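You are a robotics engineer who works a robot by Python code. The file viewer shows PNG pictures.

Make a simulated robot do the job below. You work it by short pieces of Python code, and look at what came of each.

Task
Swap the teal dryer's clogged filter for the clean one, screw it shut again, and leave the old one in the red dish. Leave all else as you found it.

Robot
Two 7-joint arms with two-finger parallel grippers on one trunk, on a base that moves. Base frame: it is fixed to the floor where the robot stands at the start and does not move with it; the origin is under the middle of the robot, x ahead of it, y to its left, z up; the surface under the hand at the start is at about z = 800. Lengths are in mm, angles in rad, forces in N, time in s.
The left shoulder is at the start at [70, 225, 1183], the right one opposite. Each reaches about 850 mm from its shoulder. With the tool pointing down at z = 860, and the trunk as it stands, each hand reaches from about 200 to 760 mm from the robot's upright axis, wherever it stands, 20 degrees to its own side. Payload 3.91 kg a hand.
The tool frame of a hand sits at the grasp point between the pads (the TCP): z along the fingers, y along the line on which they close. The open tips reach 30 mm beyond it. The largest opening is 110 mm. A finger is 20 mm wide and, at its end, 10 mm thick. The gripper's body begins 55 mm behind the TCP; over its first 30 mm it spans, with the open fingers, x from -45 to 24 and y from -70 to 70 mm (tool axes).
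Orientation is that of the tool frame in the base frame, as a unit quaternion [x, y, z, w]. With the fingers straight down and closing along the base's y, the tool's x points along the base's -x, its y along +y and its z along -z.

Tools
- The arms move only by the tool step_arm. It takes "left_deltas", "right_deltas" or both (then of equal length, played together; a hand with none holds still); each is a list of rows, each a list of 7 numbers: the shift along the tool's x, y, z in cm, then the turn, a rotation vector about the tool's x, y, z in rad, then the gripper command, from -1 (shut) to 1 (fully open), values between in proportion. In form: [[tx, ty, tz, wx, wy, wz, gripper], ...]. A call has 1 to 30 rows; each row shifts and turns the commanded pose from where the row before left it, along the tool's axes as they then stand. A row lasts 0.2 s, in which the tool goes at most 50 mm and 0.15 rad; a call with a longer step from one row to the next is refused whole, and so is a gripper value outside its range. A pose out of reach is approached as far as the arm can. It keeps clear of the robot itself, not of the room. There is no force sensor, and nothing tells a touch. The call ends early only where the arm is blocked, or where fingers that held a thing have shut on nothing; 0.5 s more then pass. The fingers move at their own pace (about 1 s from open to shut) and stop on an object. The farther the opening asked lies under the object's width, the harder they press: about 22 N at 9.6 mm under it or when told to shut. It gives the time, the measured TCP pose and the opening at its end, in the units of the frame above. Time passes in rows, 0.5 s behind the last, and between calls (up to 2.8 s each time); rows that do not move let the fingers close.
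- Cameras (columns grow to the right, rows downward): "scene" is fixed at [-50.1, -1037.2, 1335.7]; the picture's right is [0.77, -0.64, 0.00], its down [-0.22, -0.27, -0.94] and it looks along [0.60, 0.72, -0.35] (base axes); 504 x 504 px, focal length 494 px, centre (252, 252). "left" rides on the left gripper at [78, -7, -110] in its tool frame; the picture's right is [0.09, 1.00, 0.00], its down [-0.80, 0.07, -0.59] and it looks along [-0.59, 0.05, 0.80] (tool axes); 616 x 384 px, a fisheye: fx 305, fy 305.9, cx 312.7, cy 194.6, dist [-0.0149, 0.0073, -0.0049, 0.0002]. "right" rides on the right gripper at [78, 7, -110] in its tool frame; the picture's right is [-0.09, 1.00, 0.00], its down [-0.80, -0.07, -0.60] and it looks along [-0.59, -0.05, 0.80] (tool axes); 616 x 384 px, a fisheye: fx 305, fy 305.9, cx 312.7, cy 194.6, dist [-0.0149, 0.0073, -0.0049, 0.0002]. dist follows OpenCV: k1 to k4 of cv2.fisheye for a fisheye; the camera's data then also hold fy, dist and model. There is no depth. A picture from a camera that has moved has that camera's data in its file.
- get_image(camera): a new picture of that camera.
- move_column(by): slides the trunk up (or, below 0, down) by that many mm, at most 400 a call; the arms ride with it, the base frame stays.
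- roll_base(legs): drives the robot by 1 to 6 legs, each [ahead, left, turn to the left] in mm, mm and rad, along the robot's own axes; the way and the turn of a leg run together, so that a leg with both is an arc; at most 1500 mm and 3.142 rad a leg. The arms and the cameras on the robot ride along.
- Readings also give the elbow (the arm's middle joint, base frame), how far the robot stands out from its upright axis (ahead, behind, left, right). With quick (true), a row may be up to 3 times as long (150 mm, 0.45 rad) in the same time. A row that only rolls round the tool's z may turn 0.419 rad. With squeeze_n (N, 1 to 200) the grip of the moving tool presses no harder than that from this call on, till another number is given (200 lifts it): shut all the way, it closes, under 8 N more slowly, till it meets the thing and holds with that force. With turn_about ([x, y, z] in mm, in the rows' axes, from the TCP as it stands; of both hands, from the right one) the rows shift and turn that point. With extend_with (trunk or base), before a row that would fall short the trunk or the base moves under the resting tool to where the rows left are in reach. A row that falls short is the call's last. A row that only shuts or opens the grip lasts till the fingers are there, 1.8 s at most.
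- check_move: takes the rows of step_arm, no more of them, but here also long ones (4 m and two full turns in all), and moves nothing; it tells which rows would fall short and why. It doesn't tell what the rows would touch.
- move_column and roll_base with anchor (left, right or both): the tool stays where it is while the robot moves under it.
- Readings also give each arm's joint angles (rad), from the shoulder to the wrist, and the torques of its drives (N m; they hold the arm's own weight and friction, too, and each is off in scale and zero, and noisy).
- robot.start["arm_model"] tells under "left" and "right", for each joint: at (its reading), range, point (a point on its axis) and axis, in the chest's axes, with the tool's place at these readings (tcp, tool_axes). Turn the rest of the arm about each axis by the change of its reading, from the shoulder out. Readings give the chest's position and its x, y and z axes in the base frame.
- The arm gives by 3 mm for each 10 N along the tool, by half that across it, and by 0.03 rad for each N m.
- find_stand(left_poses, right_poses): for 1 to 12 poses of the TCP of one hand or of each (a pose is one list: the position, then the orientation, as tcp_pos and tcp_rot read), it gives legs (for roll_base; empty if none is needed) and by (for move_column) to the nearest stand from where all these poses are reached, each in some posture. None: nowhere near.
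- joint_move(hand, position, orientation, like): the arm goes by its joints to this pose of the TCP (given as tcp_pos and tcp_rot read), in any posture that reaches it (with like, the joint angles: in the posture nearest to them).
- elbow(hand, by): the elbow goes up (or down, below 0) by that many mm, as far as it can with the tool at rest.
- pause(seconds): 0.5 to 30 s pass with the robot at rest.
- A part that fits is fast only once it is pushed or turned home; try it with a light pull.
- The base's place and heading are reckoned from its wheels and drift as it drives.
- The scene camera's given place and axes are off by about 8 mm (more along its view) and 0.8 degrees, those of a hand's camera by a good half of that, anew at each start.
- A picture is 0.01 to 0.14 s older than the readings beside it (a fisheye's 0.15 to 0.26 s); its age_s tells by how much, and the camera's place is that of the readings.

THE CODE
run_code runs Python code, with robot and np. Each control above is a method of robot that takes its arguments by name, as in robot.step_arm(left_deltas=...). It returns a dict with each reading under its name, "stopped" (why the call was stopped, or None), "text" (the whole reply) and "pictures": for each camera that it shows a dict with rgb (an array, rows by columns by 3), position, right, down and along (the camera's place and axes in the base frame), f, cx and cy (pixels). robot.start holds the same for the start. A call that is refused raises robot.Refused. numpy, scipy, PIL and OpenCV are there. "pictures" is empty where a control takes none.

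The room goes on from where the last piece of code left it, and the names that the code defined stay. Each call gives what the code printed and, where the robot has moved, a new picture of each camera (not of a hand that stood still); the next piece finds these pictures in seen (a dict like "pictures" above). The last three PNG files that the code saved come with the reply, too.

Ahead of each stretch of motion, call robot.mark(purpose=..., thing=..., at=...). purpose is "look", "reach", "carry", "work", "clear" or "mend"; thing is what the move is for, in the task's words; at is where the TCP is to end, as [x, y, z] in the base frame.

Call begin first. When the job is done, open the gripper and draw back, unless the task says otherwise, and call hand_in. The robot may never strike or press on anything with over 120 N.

Request:
begin()

```text
The code runs in /workdir/runs/start0.
clock: 0.0
left_tcp_pos: [502.7, 96.9, 1107.5]
left_tcp_rot: [0.0, 1.0, 0.001, -0.002]
left_gripper_width: 110.0
left_joint angles: [2.3, 0.34, -2.002, 1.531, -1.461, 0.682, 2.648]
left_joint torques: [15.91, 0.52, 5.71, -5.02, 0.29, 0.27, 0.14]
left_elbow: [292.0, 308.8, 1367.1]
right_tcp_pos: [389.7, -213.1, 1201.3]
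right_tcp_rot: [0.0, 1.0, 0.0, -0.001]
right_gripper_width: 109.8
right_joint angles: [-0.195, 2.553, 0.777, 1.93, -1.456, 1.012, 2.506]
right_joint torques: [8.79, 3.06, 4.32, -6.15, 0.03, 0.07, 0.0]
right_elbow: [133.9, -380.6, 1435.8]
trunk travel left (down, up): [-678.0, 262.0]
robot x, y, heading: [2.4, 1.5, -0.004]
stands out: [554.0, 265.0, 383.0, 458.0]
chest position: [4.6, -0.7, 1182.0]
chest axes: [[1.0, 0.0, -0.0037], [0.0, 1.0, 0.0005], [0.0037, -0.0005, 1.0]]
at 0 s; pictures: scene, right, left
```

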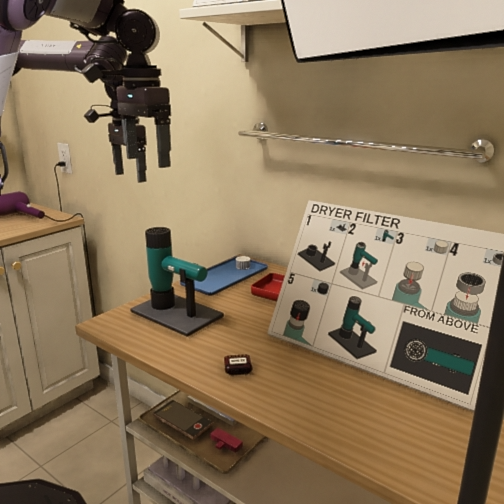

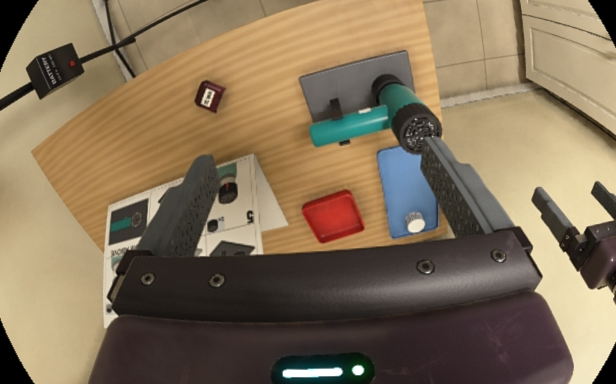

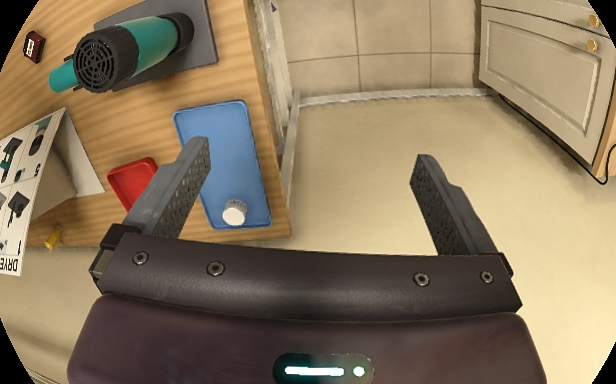

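```python
from PIL import Image
import cv2, json
P=robot.start['pictures']
for k,v in P.items():
    print(k,{a:b for a,b in v.items() if a!='rgb'})
print({k:v for k,v in robot.start.items() if k not in('pictures','text')})
def crop(p,box,s,name):
    im=Image.fromarray(p['rgb'] if isinstance(p,dict) else p).crop(box); im=im.resize((int(im.width*s),int(im.height*s)),Image.LANCZOS); im.save(name)
crop(P['scene'],(260,190,504,420),5,'a.png')
crop(P['scene'],(120,210,300,390),6,'b.png')
crop(P['left'],(0,0,308,280),4,'c.png')
```

```text
scene {'position': array([  -50.1, -1037.2,  1335.7]), 'right': array([ 0.7721, -0.6355,  0.    ]), 'down': array([-0.2225, -0.2703, -0.9367]), 'along': array([ 0.5953,  0.7232, -0.3501]), 'f': 493.6, 'cx': 252.0, 'cy': 252.0, 'age_s': 0.04}
right {'position': array([ 312.7, -204.2, 1311.5]), 'right': array([ 8.850e-02,  9.961e-01, -4.000e-04]), 'down': array([ 0.8007, -0.0709,  0.5947]), 'along': array([ 0.5924, -0.053 , -0.8039]), 'f': 305.0, 'cx': 312.7, 'cy': 194.6, 'fy': 305.9, 'dist': array([-0.0149,  0.0073, -0.0049,  0.0002]), 'model': 'fisheye', 'age_s': 0.254}
left {'position': array([ 425.4,   89.6, 1218.3]), 'right': array([-8.690e-02,  9.962e-01, -4.000e-04]), 'down': array([0.8024, 0.0703, 0.5927]), 'along': array([ 0.5905,  0.0513, -0.8054]), 'f': 305.0, 'cx': 312.7, 'cy': 194.6, 'fy': 305.9, 'dist': array([-0.0149,  0.0073, -0.0049,  0.0002]), 'model': 'fisheye', 'age_s': 0.253}
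{'stopped': None, 'clock': 0.0, 'left_tcp_pos': [502.7, 96.9, 1107.5], 'left_tcp_rot': [0.0, 1.0, 0.001, -0.002], 'left_gripper_width': 110.0, 'left_joint angles': [2.3, 0.34, -2.002, 1.531, -1.461, 0.682, 2.648], 'left_joint torques': [15.91, 0.52, 5.71, -5.02, 0.29, 0.27, 0.14], 'left_elbow': [292.0, 308.8, 1367.1], 'right_tcp_pos': [389.7, -213.1, 1201.3], 'right_tcp_rot': [0.0, 1.0, 0.0, -0.001], 'right_gripper_width': 109.8, 'right_joint angles': [-0.195, 2.553, 0.777, 1.93, -1.456, 1.012, 2.506], 'right_joint torques': [8.79, 3.06, 4.32, -6.15, 0.03, 0.07, 0.0], 'right_elbow': [133.9, -380.6, 1435.8], 'trunk travel left (down, up)': [-678.0, 262.0], 'robot x, y, heading': [2.4, 1.5, -0.004], 'stands out': [554.0, 265.0, 383.0, 458.0], 'chest position': [4.6, -0.7, 1182.0], 'chest axes': [[1.0, 0.0, -0.0037], [0.0, 1.0, 0.0005], [0.0037, -0.0005, 1.0]], 'arm_model': {'left': {'at': [2.30069, 0.34034, -2.00154, 1.53118, -1.46102, 0.6826, 2.64801], 'range': [[-1.15192, 2.96706], [-0.40143, 2.56563], [-2.56563, 2.56563], [0.03491, 2.51327], [-1.46608, 1.46608], [-2.00713, 2.00713], [-3.00197, 3.00197]], 'point': [[65.6, 155.6, 0.4], [65.6, 225.6, 0.3], [128.7, 255.7, 57.1], [285.8, 308.7, 187.5], [451.1, 75.9, 176.9], [493.1, 98.3, 118.9], [493.4, 98.3, 63.9]], 'axis': [[0.0, -1.0, 0.0005], [-0.6695, 0.0004, 0.7428], [-0.7002, -0.3341, -0.6309], [0.5048, 0.3932, -0.7685], [-0.6797, -0.3678, -0.6346], [-0.4737, 0.8807, -0.003], [-0.0057, 0.0004, 1.0]], 'slides': [False, False, False, False, False, False, False], 'tcp': [494.2, 98.2, -71.1], 'tool_axes': [[-1.0, 0.0001, -0.0057], [0.0001, 1.0, -0.0004], [0.0057, -0.0004, -1.0]]}, 'right': {'at': [-0.19635, 2.55394, 0.77737, 1.92946, -1.45491, 1.01247, 2.50629], 'range': [[-1.15192, 2.96706], [-0.40143, 2.56563], [-2.56563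, 2.56563], [0.03491, 2.51327], [-1.46608, 1.46608], [-2.00713, 2.00713], [-3.00197, 3.00197]], 'point': [[65.6, -154.4, 0.5], [65.6, -224.4, 0.6], [80.0, -274.2, 74.1], [128.9, -378.9, 250.6], [328.0, -174.0, 251.2], [379.4, -211.7, 211.8], [379.8, -211.8, 156.8]], 'axis': [[0.0, -1.0, 0.0005], [-0.9815, 0.0001, 0.1914], [0.1593, -0.554, 0.8171], [-0.6127, 0.5935, 0.5219], [0.4209, -0.3138, 0.8511], [0.5935, 0.8048, 0.0032], [0.0065, -0.0008, -1.0]], 'slides': [False, False, False, False, False, False, False], 'tcp': [380.6, -211.9, 21.8], 'tool_axes': [[-1.0, 0.0001, -0.0065], [0.0001, 1.0, -0.0008], [0.0065, -0.0008, -1.0]]}}}
at 0 s; pictures: a.png, b.png, c.png
```

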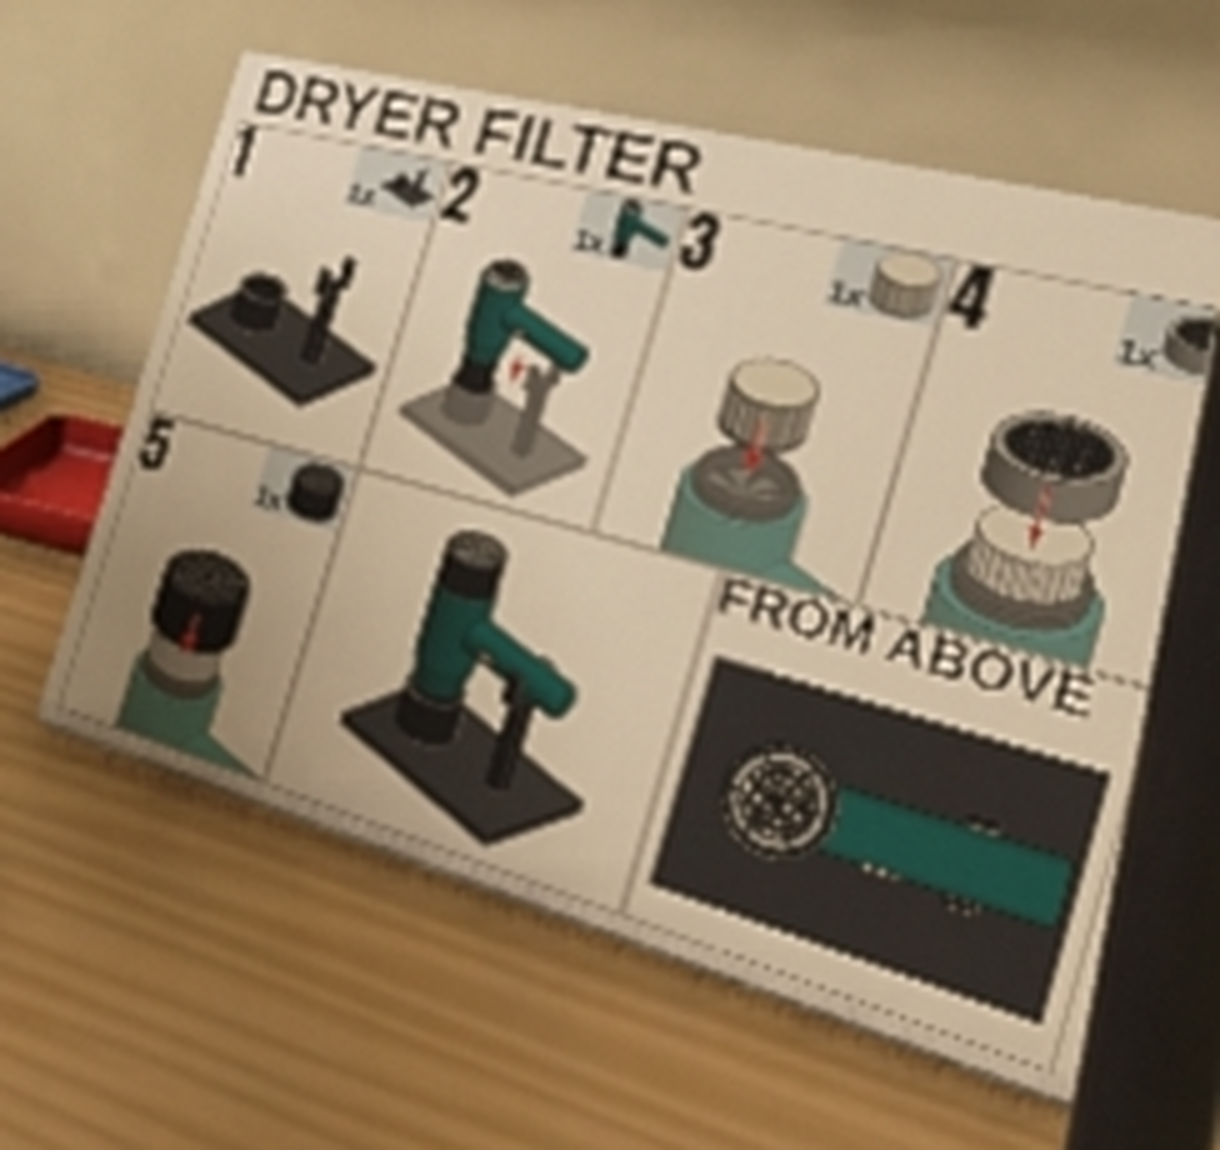

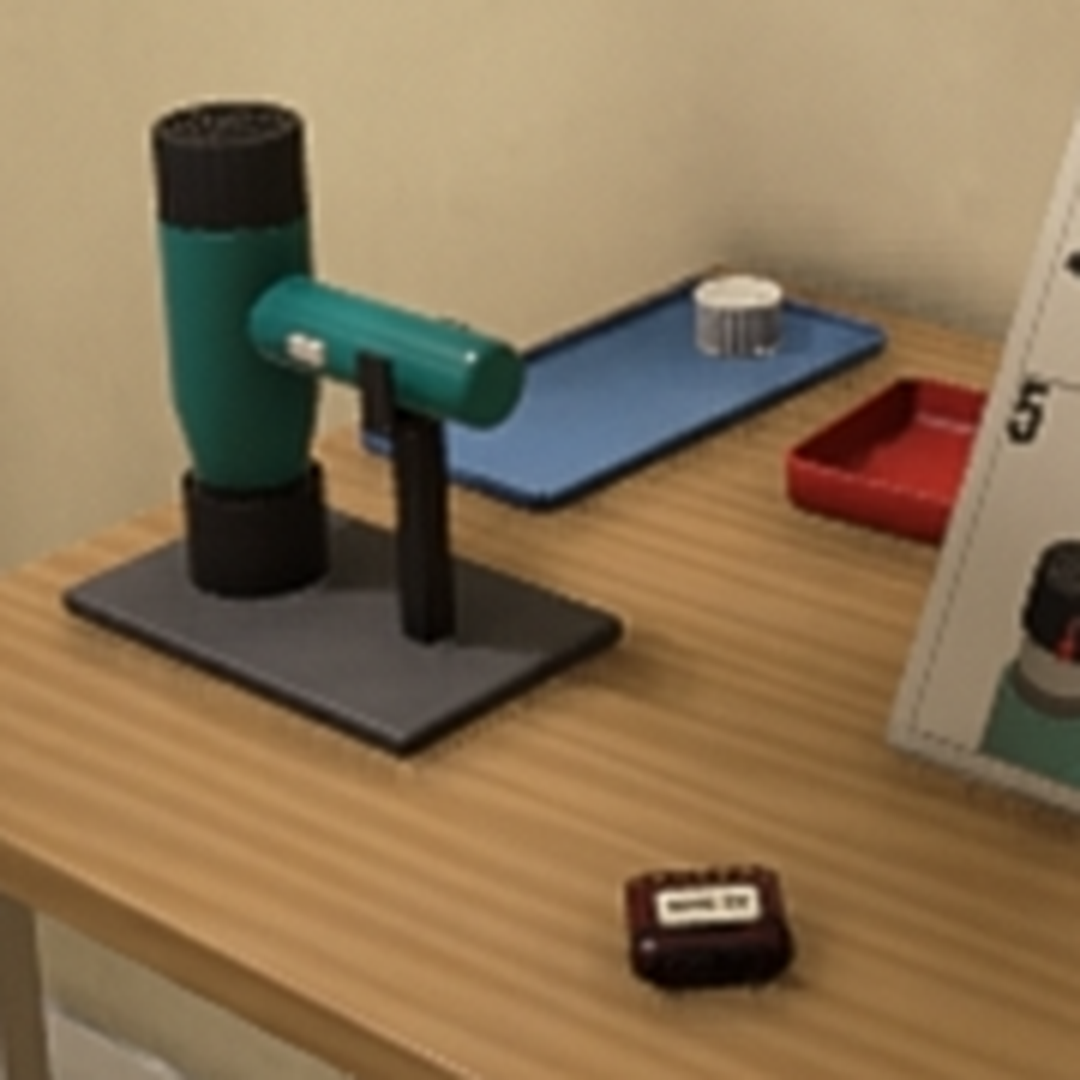

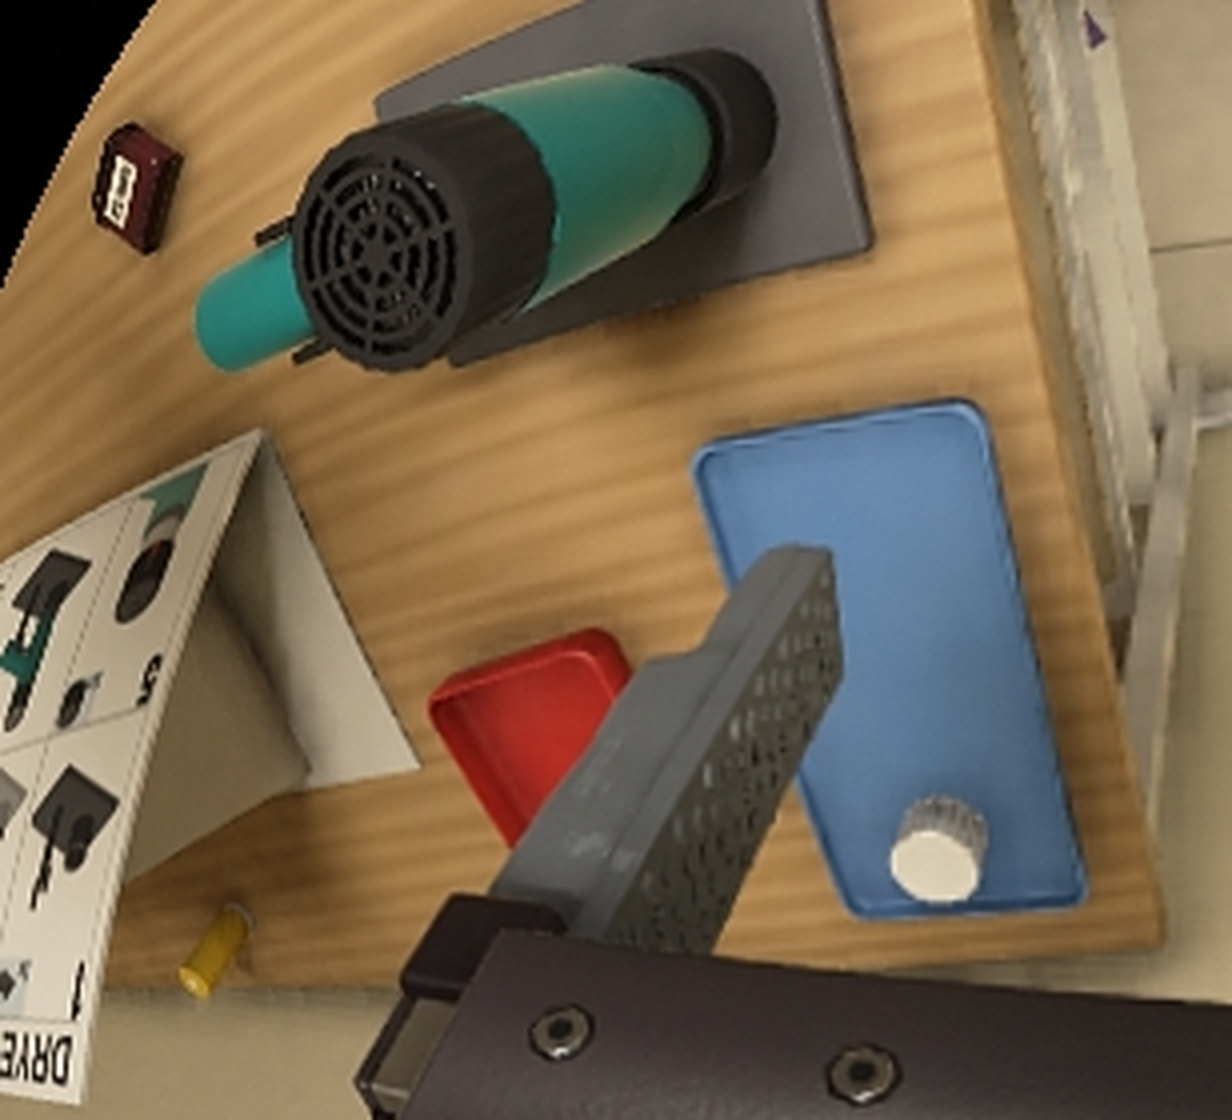

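```python
from scipy.spatial.transform import Rotation as Rot
from scipy.optimize import least_squares
def ray(p,u,v):
    if p.get('model')=='fisheye':
        x=(u-p['cx'])/p['f']; y=(v-p['cy'])/p['fy']; td=np.hypot(x,y); k=p['dist']; t=td
        for _ in range(20): t=td/(1+k[0]*t**2+k[1]*t**4+k[2]*t**6+k[3]*t**8)
        d=np.array([np.sin(t)*x/max(td,1e-9),np.sin(t)*y/max(td,1e-9),np.cos(t)])
    else:
        d=np.array([(u-p['cx'])/p['f'],(v-p['cy'])/p['f'],1.])
    w=d[0]*np.array(p['right'])+d[1]*np.array(p['down'])+d[2]*np.array(p['along'])
    return np.array(p['position'],float),w/np.linalg.norm(w)
def proj(p,X):
    X=np.atleast_2d(X)-np.array(p['position']); x=X@np.array(p['right']); y=X@np.array(p['down']); z=X@np.array(p['along'])
    if p.get('model')=='fisheye':
        r=np.hypot(x,y); t=np.arctan2(r,z); k=p['dist']; td=t*(1+k[0]*t**2+k[1]*t**4+k[2]*t**6+k[3]*t**8)
        return np.c_[p['cx']+p['f']*td*x/r,p['cy']+p['fy']*td*y/r]
    return np.c_[p['cx']+p['f']*x/z,p['cy']+p['f']*y/z]
def onz(p,u,v,z):
    o,d=ray(p,u,v); return o+d*(z-o[2])/d[2]
def tri(*obs):
    A=np.zeros((3,3));b=np.zeros(3);R=[]
    for p,u,v in obs:
        o,d=ray(p,u,v);M=np.eye(3)-np.outer(d,d);A+=M;b+=M@o;R.append((o,M))
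    X=np.linalg.solve(A,b); return X.round(1),[round(float(np.linalg.norm(M@(X-o))),1) for o,M in R]
def avg(cam,n=4):
    ps=[robot.get_image(camera=cam)['pictures'][cam] for _ in range(n)]
    p=dict(ps[-1]); p['rgb']=np.mean([q['rgb'].astype(float) for q in ps],0).round().astype(np.uint8); return p
S0=avg('scene',6);L0=avg('left',4);R0=avg('right',4)
print('cap top',tri((S0,158,230.5),(L0,94.5,62.5),(R0,420,133)))
print('filter top',tri((S0,243,258.5),(L0,233.5,216),(R0,416,226)))
print('stand corner',tri((S0,223.5,314.5),(R0,312,125)))
print('stand corner near right',tri((S0,187,333.5),(R0,299,76)))
print('stand corner near left',tri((S0,131,309.5),(R0,407,51)))
print('tray corner',tri((S0,210,293),(L0,174,113),(R0,378,150)))
crop(R0,(280,30,480,250),5,'a.png')
crop(S0,(380,230,504,330),9,'b.png')
crop(S0,(270,200,400,370),7,'c.png')
```

```text
cap top (array([462.9, -90.9, 996. ]), [6.7, 3.3, 3.4])
filter top (array([764. , -15.4, 832.6]), [6.5, 0.8, 5.8])
stand corner (array([ 531.3, -225.8,  811.3]), [2.6, 2.6])
stand corner near right (array([ 434.3, -236.9,  805.8]), [4.2, 4.2])
stand corner near left (array([398.7, -50.6, 800.2]), [5.7, 5.7])
tray corner (array([ 587.2, -105. ,  809.2]), [6.0, 3.8, 2.2])
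at 0 s; pictures: a.png, b.png, c.png
```

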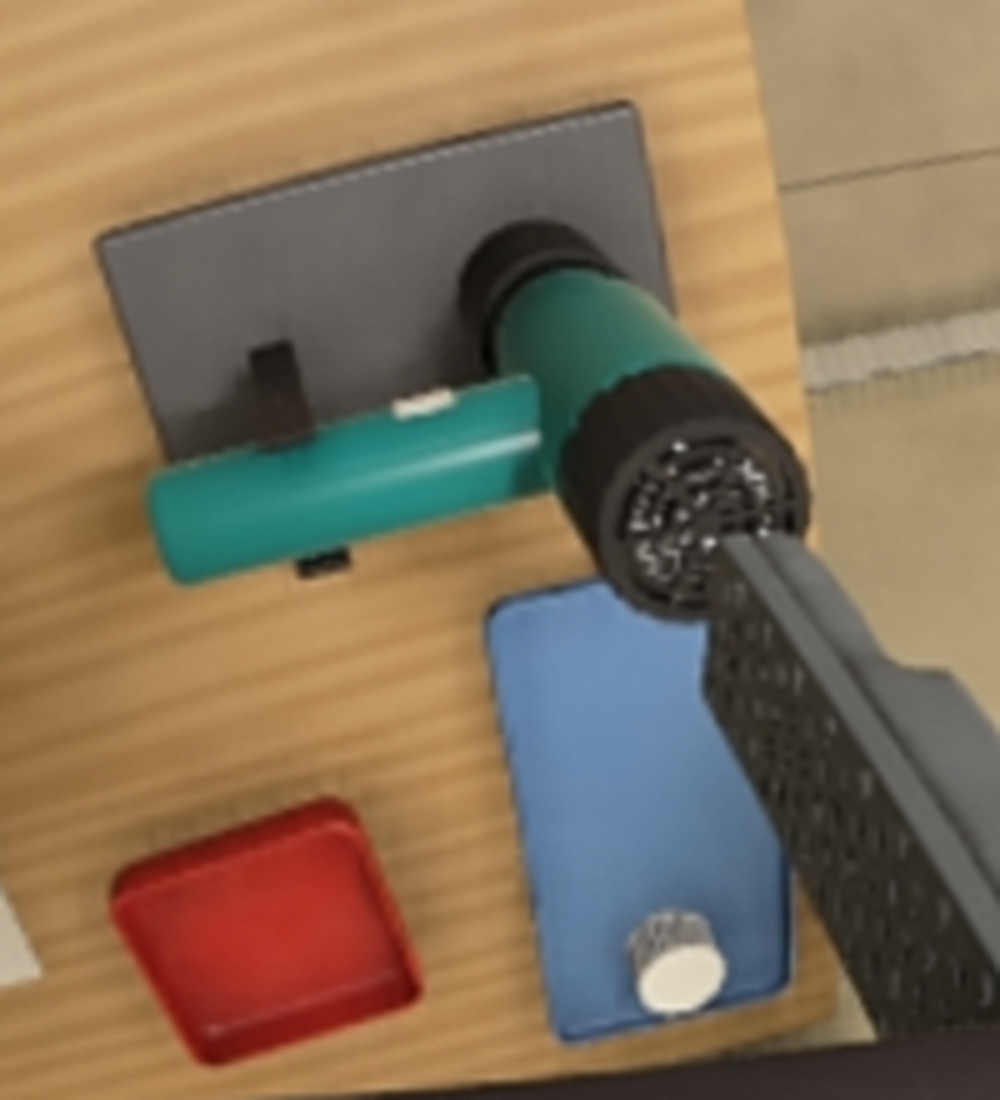

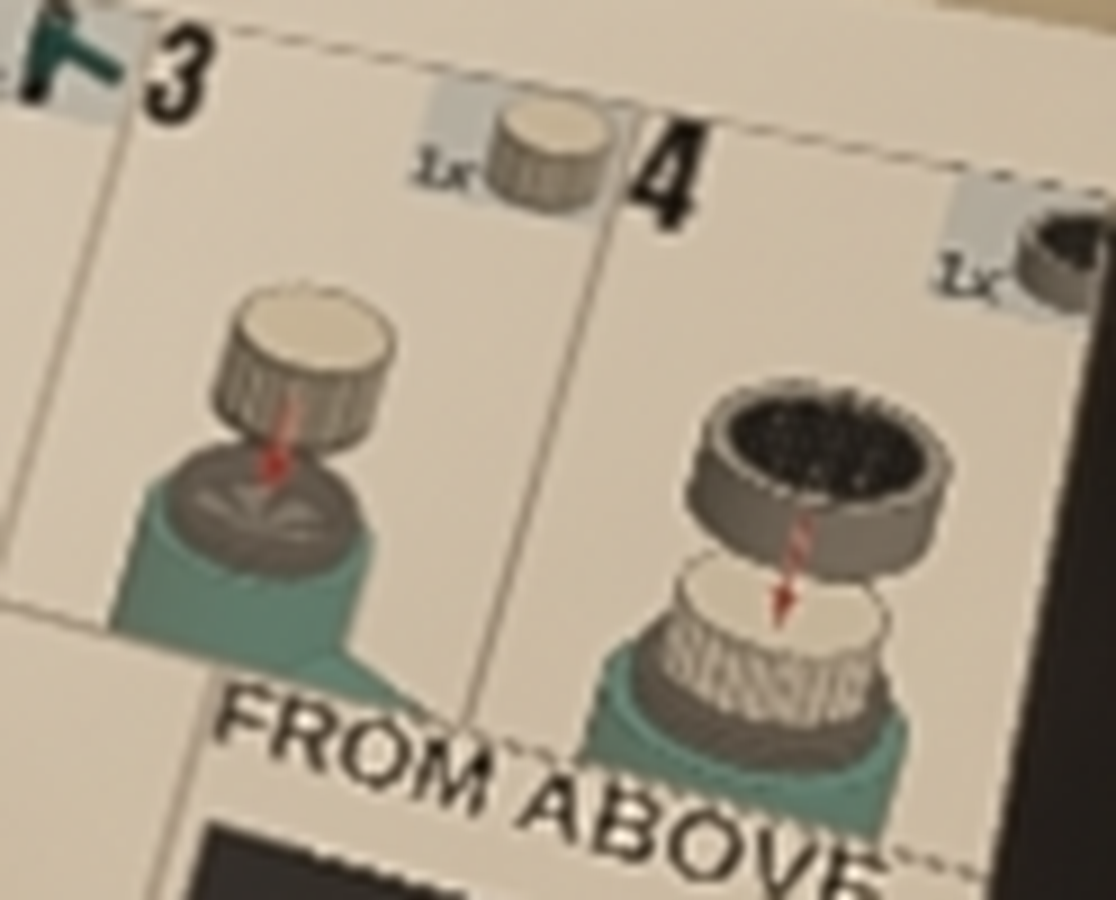

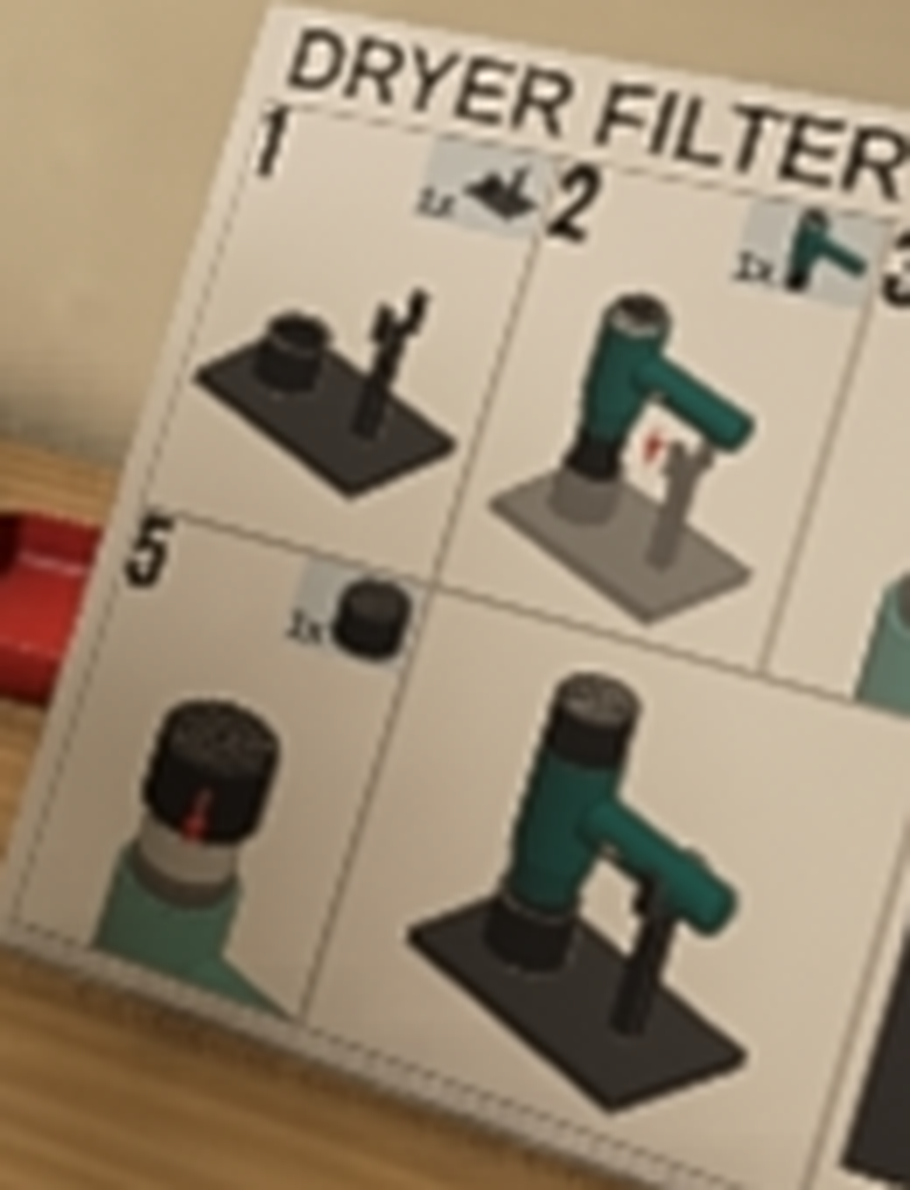

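```python
np.set_printoptions(precision=3,suppress=True,linewidth=160)
print('table front-left corner',onz(S0,75,327,800))
print('table front edge',onz(S0,330,502,800), onz(R0,32,151,800),onz(R0,200,43,800),onz(R0,320,2,800))
print('table back-left',onz(L0,290,236,800),onz(R0,447,233,800))
for n,(u,v) in dict(a=(302,208),b=(348,188),c=(365,229),d=(321,243)).items(): print('dish',n,onz(R0,u,v,825))
print('dish corner',tri((S0,251.5,286),(R0,302,208),(L0,107,175)))
for (u,v) in [(173,112),(245,99),(272,226),(213,230)]: print('tray',onz(L0,u,v,808))
print('card low-left',tri((S0,268,334),(L0,65,107),(R0,254,154)))
print('card top-left',tri((S0,309,200),(L0,21,276)))
print('base edge', onz(S0,85,500,250),onz(S0,85,500,300),onz(S0,75,489,300))
print('cap L/R',tri((L0,94.5,62.5),(R0,420,133)))
print('filter L/R',tri((L0,233.5,216),(R0,416,226)))
dn=[0,1,0,0]
poses=[[463,-91,990]+dn,[463,-91,1070]+dn,[764,-15,838]+dn,[720,-190,845]+dn,[630,-40,850]+dn]
for k in ('left_poses','right_poses'):
    print(k,robot.find_stand(**{k:poses})['text'])
Image.fromarray(S0['rgb']).resize((1260,1260),Image.LANCZOS).save('a.png')
crop(R0,(0,0,616,384),2.5,'b.png');crop(L0,(0,0,616,384),2.5,'c.png')
```

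```text
table front-left corner [259.537 -47.217 800.   ]
table front edge [ 342.725 -721.523  800.   ] [ 480.195 -970.042  800.   ] [ 355.165 -400.091  800.   ] [ 315.761 -193.148  800.   ]
table back-left [833.334  81.591 800.   ] [838.018  86.397 800.   ]
dish a [ 703.251 -261.176  825.   ]
dish b [ 661.317 -165.854  825.   ]
dish c [ 774.805 -130.006  825.   ]
dish d [ 808.604 -229.567  825.   ]
dish corner (array([ 651.9, -230.5,  867.1]), [34.2, 28.3, 21.3])
tray [ 589.819 -109.444  808.   ]
tray [567.449   5.53  808.   ]
tray [803.434  47.861 808.   ]
tray [826.444 -67.097 808.   ]
card low-left (array([ 573.5, -341.1,  804. ]), [6.9, 2.4, 6.2])
card top-left (array([ 716.4, -303.4, 1064.8]), [1.3, 1.3])
base edge [243.949  24.258 250.   ] [230.407 -24.625 300.   ] [223.893  26.272 300.   ]
cap L/R (array([465.5, -91.8, 998.2]), [0.1, 0.1])
filter L/R (array([766.6, -16.3, 834.5]), [2.6, 2.6])
left_poses legs: [[75.0, -150.0, 0.0], [0.0, 0.0, -0.524]]
by: 0.0
right_poses legs: [[75.0, 75.0, 0.0], [0.0, 0.0, 0.524]]
by: -100.0
at 0 s; pictures: scene, a.png, b.png, c.png
```

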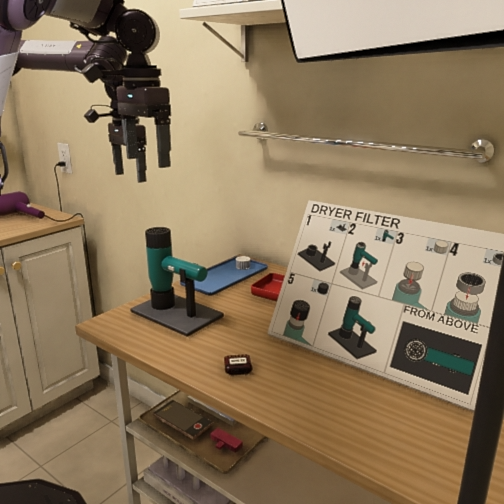

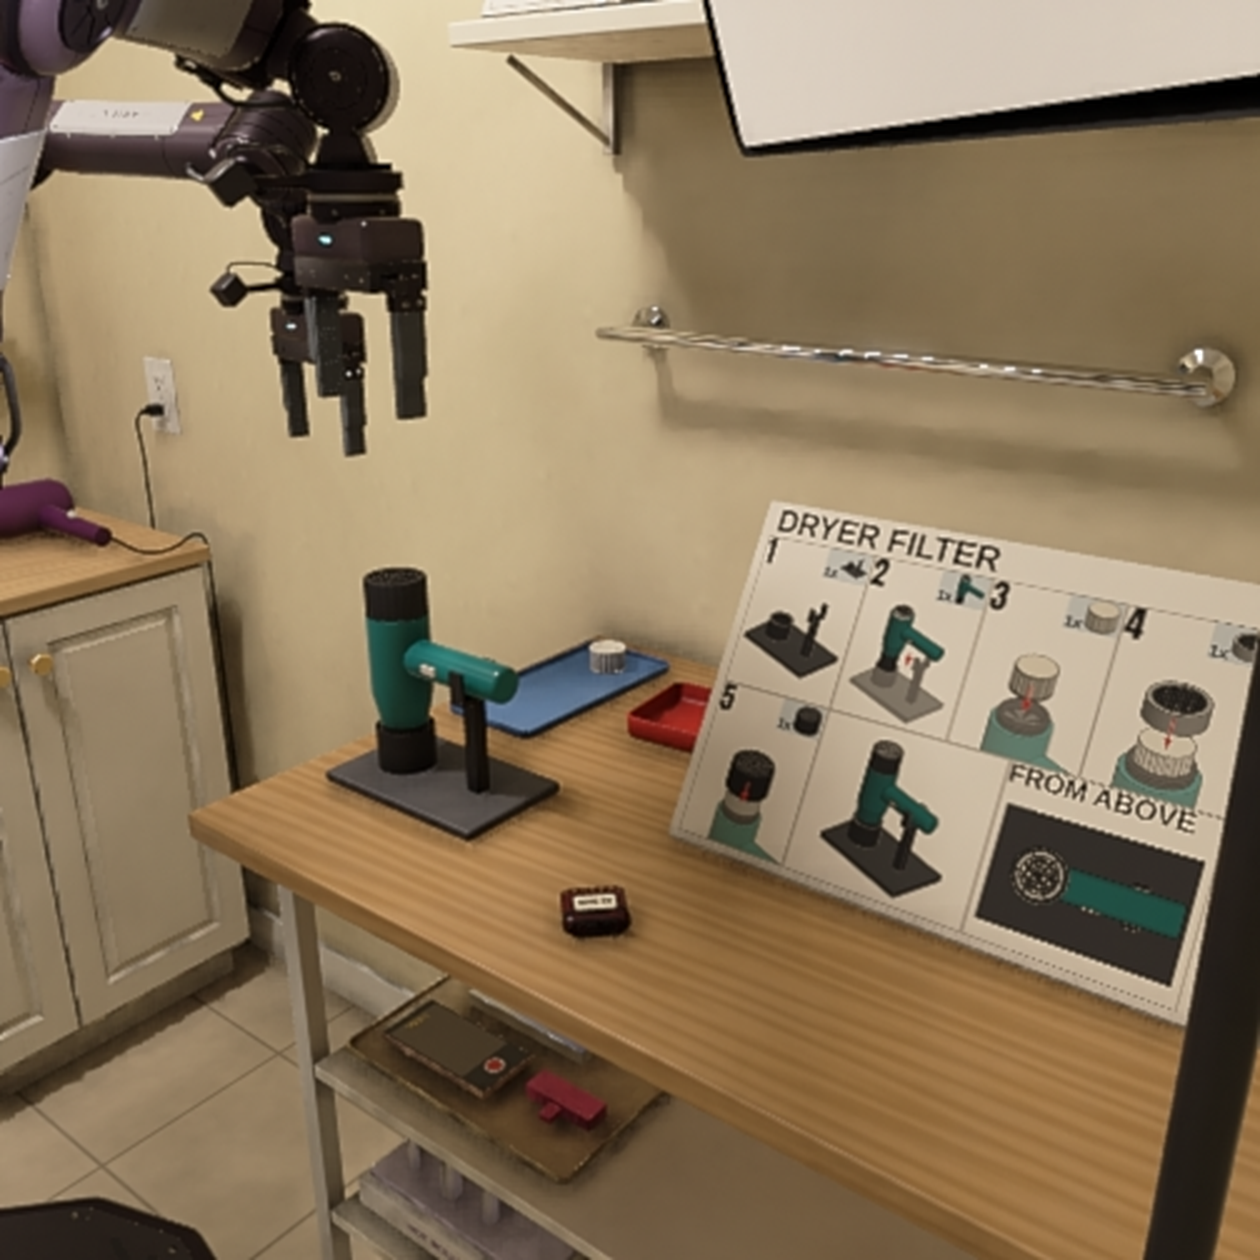

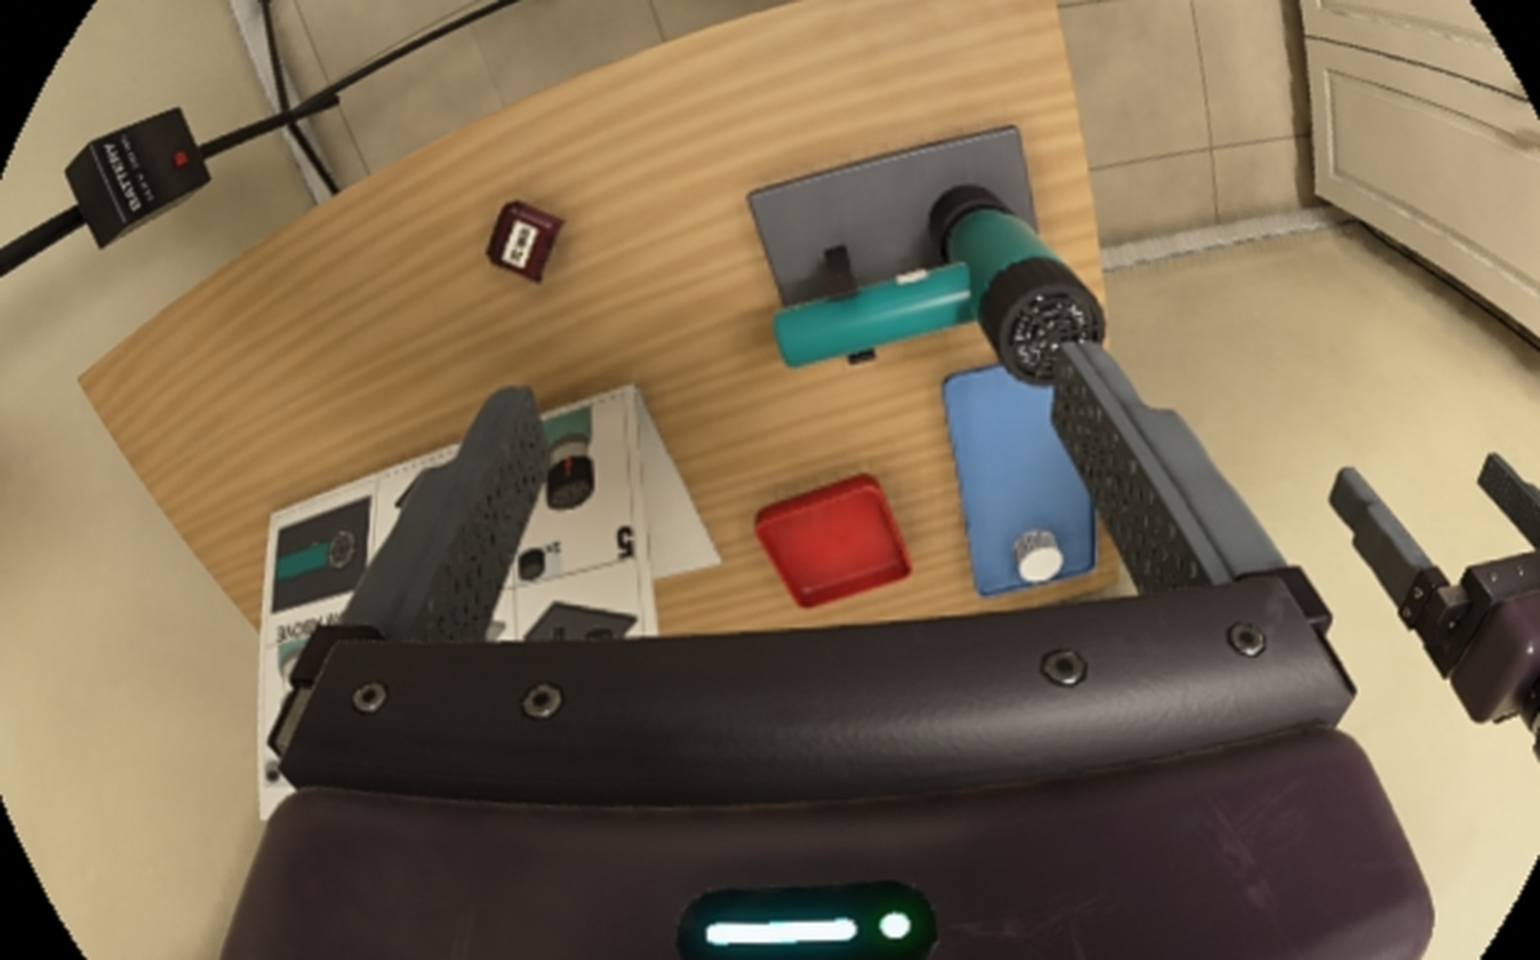

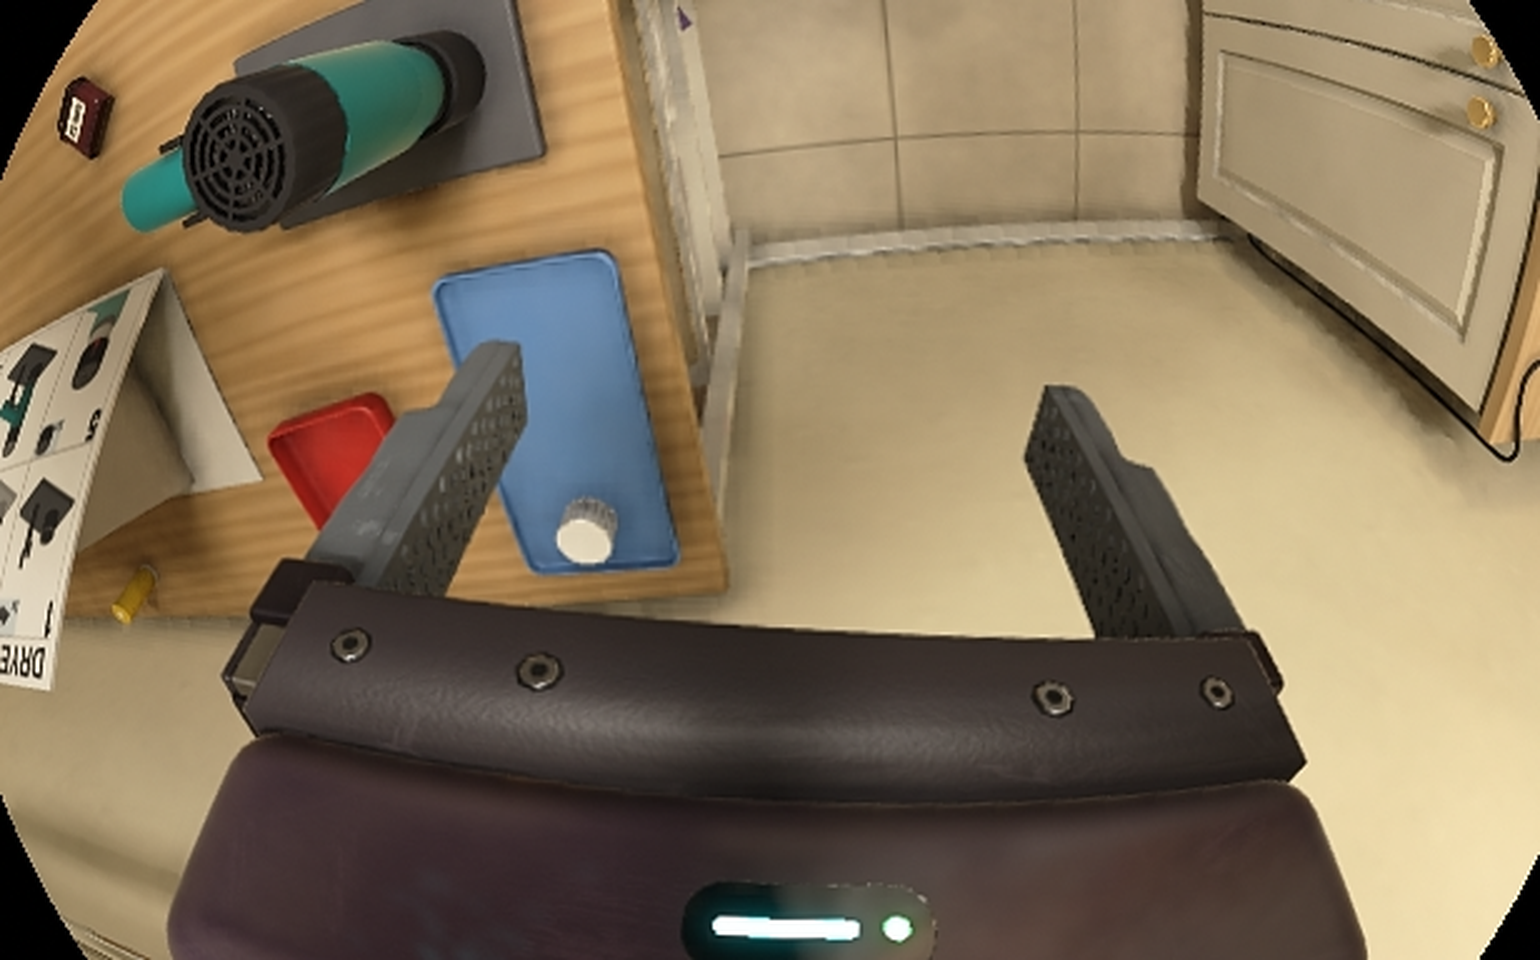

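```python
AM=robot.start['arm_model']
def fk(h,q,allpts=False):
    m=AM[h];R=np.eye(3);t=np.zeros(3);pts=[]
    for i in range(7):
        a=np.array(m['axis'][i]);p=np.array(m['point'][i]);pts.append(R@p+t)
        Ri=Rot.from_rotvec(a/np.linalg.norm(a)*(q[i]-m['at'][i])).as_matrix()
        t=R@(p-Ri@p)+t;R=R@Ri
    T=R@np.array(m['tcp'])+t;Rt=R@np.array(m['tool_axes']).T
    return (T,Rt,pts) if allpts else (T,Rt)
def Rz(a): return Rot.from_rotvec([0,0,a]).as_matrix()
RD=np.diag([-1.,1,-1])
def down(yaw): return Rz(yaw)@RD
def ik(h,pos,R,base,q0=None,w=1.0):
    bx,by,bh,cz=base
    p=Rz(-bh)@(np.array(pos,float)-[bx+4,by,cz]);Rl=Rz(-bh)@R
    rg=np.array(AM[h]['range']);mid=rg.mean(1);hw=(rg[:,1]-rg[:,0])/2
    if q0 is None:q0=np.array(AM[h]['at'])
    lo=rg[:,0].copy();hi=rg[:,1].copy();lo[6]=-9;hi[6]=9
    q0=np.clip(q0,lo+1e-3,hi-1e-3)
    def f(q):
        T,Rt=fk(h,q);return np.r_[T-p,200*Rot.from_matrix(Rt@Rl.T).as_rotvec(),w*(((q-mid)/hw)**4)[:6]]
    s=least_squares(f,q0,bounds=(lo,hi),max_nfev=80)
    return s.x,np.linalg.norm(s.fun[:6]),np.min(np.minimum(s.x-rg[:,0],rg[:,1]-s.x)[:6])
pts=[[465,-92,990],[465,-92,1080],[766,-16,840],[766,-16,930],[737,-197,845],[630,-45,850]]
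for base in [(0,0,0,1182),(0,0,0.35,1182),(0,0,0.52,1182),(0,0,0.52,1100),(40,75,0.35,1182),(40,75,0.52,1182),(75,75,0.52,1182),(75,75,0.52,1082),(75,140,0.2,1182)]:
    print(base)
    for p in pts:
        q,e,m=ik('right',p,down(0.3),base,q0=np.array([0.8,1.2,0.3,1.3,-0.9,0.8,2.]))
        print('  ',p,q.round(2),round(e,1),round(m,2))
print('cabinet corner',onz(L0,482,82,100),onz(L0,597,177,780),onz(R0,527,79,100), onz(S0,85,217,850))
print('table leg',onz(S0,118,358,770))
```

```text
(0, 0, 0, 1182)
   [465, -92, 990] [ 2.2   0.39 -2.14  1.81 -1.14  0.49  2.63] 0.0 0.33
   [465, -92, 1080] [ 2.43  0.35 -2.17  1.77 -1.17  0.74  2.59] 0.0 0.3
   [766, -16, 840] [ 1.48 -0.26 -2.57  0.25 -0.72  0.77  2.34] 76.0 0.0
   [766, -16, 930] [ 1.64 -0.26 -2.57  0.3  -0.82  0.88  2.32] 69.5 0.0
   [737, -197, 845] [ 1.51 -0.03 -2.57  0.28 -0.87  0.85  2.01] 37.3 0.0
   [630, -45, 850] [ 1.61 -0.17 -2.29  0.57 -1.16  0.62  2.13] 0.0 0.23
(0, 0, 0.35, 1182)
   [465, -92, 990] [-0.6   2.33  0.63  2.15 -1.12  0.44  2.76] 0.0 0.23
   [465, -92, 1080] [-0.36  2.4   0.63  2.09 -1.21  0.7   2.7 ] 0.0 0.16
   [766, -16, 840] [ 1.26  0.08  0.02  0.13 -0.   -1.39 -0.03] 2.7 0.09
   [766, -16, 930] [ 1.67  0.09 -2.57  0.35 -1.1   0.92  2.11] 22.5 0.0
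   [737, -197, 845] [ 1.03  0.43  0.21  0.47 -1.14 -1.54  0.71] 0.0 0.33
   [630, -45, 850] [ 1.72  0.57 -2.1   1.23 -1.18  0.26  2.3 ] 0.0 0.28
(0, 0, 0.52, 1182)
   [465, -92, 990] [-0.24  2.21  0.24  2.29 -1.11  0.43  2.77] 0.0 0.23
   [465, -92, 1080] [-0.02  2.33  0.27  2.23 -1.19  0.71  2.71] 0.0 0.24
   [766, -16, 840] [ 1.05  0.33  0.16  0.47 -0.83 -1.54  0.68] 0.0 0.43
   [766, -16, 930] [ 1.69  0.29 -2.57  0.37 -1.24  0.93  1.98] 3.0 0.0
   [737, -197, 845] [ 1.62  0.87 -2.1   0.76 -1.24  0.37  1.74] 0.0 0.22
   [630, -45, 850] [ 1.75  0.89 -2.09  1.43 -1.21  0.16  2.33] 0.0 0.25
(0, 0, 0.52, 1100)
   [465, -92, 990] [-0.03  2.32  0.27  2.24 -1.19  0.69  2.72] 0.0 0.25
   [465, -92, 1080] [ 0.08  2.48  0.31  2.09 -1.3   0.95  2.57] 0.0 0.09
   [766, -16, 840] [ 1.67  0.29 -2.57  0.36 -1.22  0.93  1.99] 2.7 0.0
   [766, -16, 930] [ 1.84  0.29 -2.57  0.41 -1.4   0.93  1.87] 10.2 0.0
   [737, -197, 845] [ 1.88  0.87 -2.29  0.85 -1.34  0.46  1.75] 0.0 0.13
   [630, -45, 850] [ 2.03  0.87 -2.25  1.5  -1.28  0.32  2.37] 0.0 0.18
(40, 75, 0.35, 1182)
   [465, -92, 990] [-0.19  2.2   0.23  2.35 -1.11  0.42  2.63] 0.0 0.16
   [465, -92, 1080] [ 0.04  2.32  0.27  2.3  -1.19  0.73  2.58] 0.0 0.22
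   [766, -16, 840] [ 1.56  0.28 -2.31  0.46 -1.17  0.65  1.94] 0.0 0.25
   [766, -16, 930] [ 1.78  0.32 -2.38  0.62 -1.27  0.71  1.95] 0.0 0.18
   [737, -197, 845] [ 1.63  0.81 -2.1   0.82 -1.23  0.36  1.68] 0.0 0.23
   [630, -45, 850] [ 1.76  0.86 -2.09  1.53 -1.21  0.14  2.28] 0.0 0.26
(40, 75, 0.52, 1182)
   [465, -92, 990] [ 0.3   2.19 -0.28  2.46 -1.14  0.42  2.59] 0.0 0.05
   [465, -92, 1080] [ 0.43  2.34 -0.12  2.4  -1.24  0.75  2.53] 0.0 0.11
   [766, -16, 840] [ 1.62  0.71 -2.1   0.84 -1.22  0.35  1.97] 0.0 0.25
   [766, -16, 930] [ 1.89  0.71 -2.28  0.94 -1.3   0.48  2.  ] 0.0 0.17
   [737, -197, 845] [-1.01  2.25  0.07  1.21 -0.63  0.65  2.17] 0.0 0.14
   [630, -45, 850] [ 1.77  1.18 -2.06  1.67 -1.27  0.05  2.27] 0.0 0.2
(75, 75, 0.52, 1182)
   [465, -92, 990] [ 0.57  1.92 -0.38  2.51 -1.47  0.39  2.59] 11.5 0.0
   [465, -92, 1080] [ 0.58  2.23 -0.09  2.51 -1.39  0.77  2.57] 0.1 0.0
   [766, -16, 840] [ 1.67  0.85 -2.07  1.11 -1.21  0.25  2.08] 0.0 0.25
   [766, -16, 930] [ 1.96  0.83 -2.26  1.2  -1.3   0.39  2.12] 0.0 0.17
   [737, -197, 845] [-0.87  2.15  0.06  1.38 -0.74  0.51  2.11] 0.0 0.28
   [630, -45, 850] [ 1.77  1.25 -2.04  1.82 -1.28 -0.01  2.34] 0.0 0.18
(75, 75, 0.52, 1082)
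   [465, -92, 990] [ 0.57  2.36 -0.1   2.51 -1.27  0.84  2.57] 0.0 0.01
   [465, -92, 1080] [ 0.55  2.55  0.06  2.31 -1.41  1.11  2.36] 0.0 0.01
   [766, -16, 840] [ 1.99  0.83 -2.28  1.2  -1.31  0.4   2.12] 0.0 0.16
   [766, -16, 930] [-0.8   2.5   0.43  1.26 -1.18  0.75  2.2 ] 0.0 0.07
   [737, -197, 845] [-0.56  2.18 -0.01  1.43 -0.98  0.59  2.01] 0.0 0.39
   [630, -45, 850] [-0.48  2.2   0.23  1.95 -1.05  0.39  2.51] 0.0 0.36
(75, 140, 0.2, 1182)
   [465, -92, 990] [-0.15  2.19  0.19  2.37 -1.11  0.42  2.48] 0.0 0.14
   [465, -92, 1080] [ 0.08  2.32  0.24  2.31 -1.2   0.73  2.42] 0.0 0.2
   [766, -16, 840] [ 1.57  0.3  -2.16  0.59 -1.22  0.48  1.84] 0.0 0.24
   [766, -16, 930] [ 1.81  0.32 -2.31  0.76 -1.26  0.63  1.92] 0.0 0.21
   [737, -197, 845] [ 1.62  0.72 -2.11  0.78 -1.23  0.38  1.59] 0.0 0.24
   [630, -45, 850] [ 1.76  0.84 -2.09  1.58 -1.2   0.13  2.2 ] 0.0 0.27
cabinet corner [616.432 801.533 100.   ] [631.365 815.654 780.   ] [621.519 781.852 100.   ] [548.894 601.956 850.   ]
table leg [ 296.667 -177.574  770.   ]
at 0 s; pictures: none, as the robot has not moved
```

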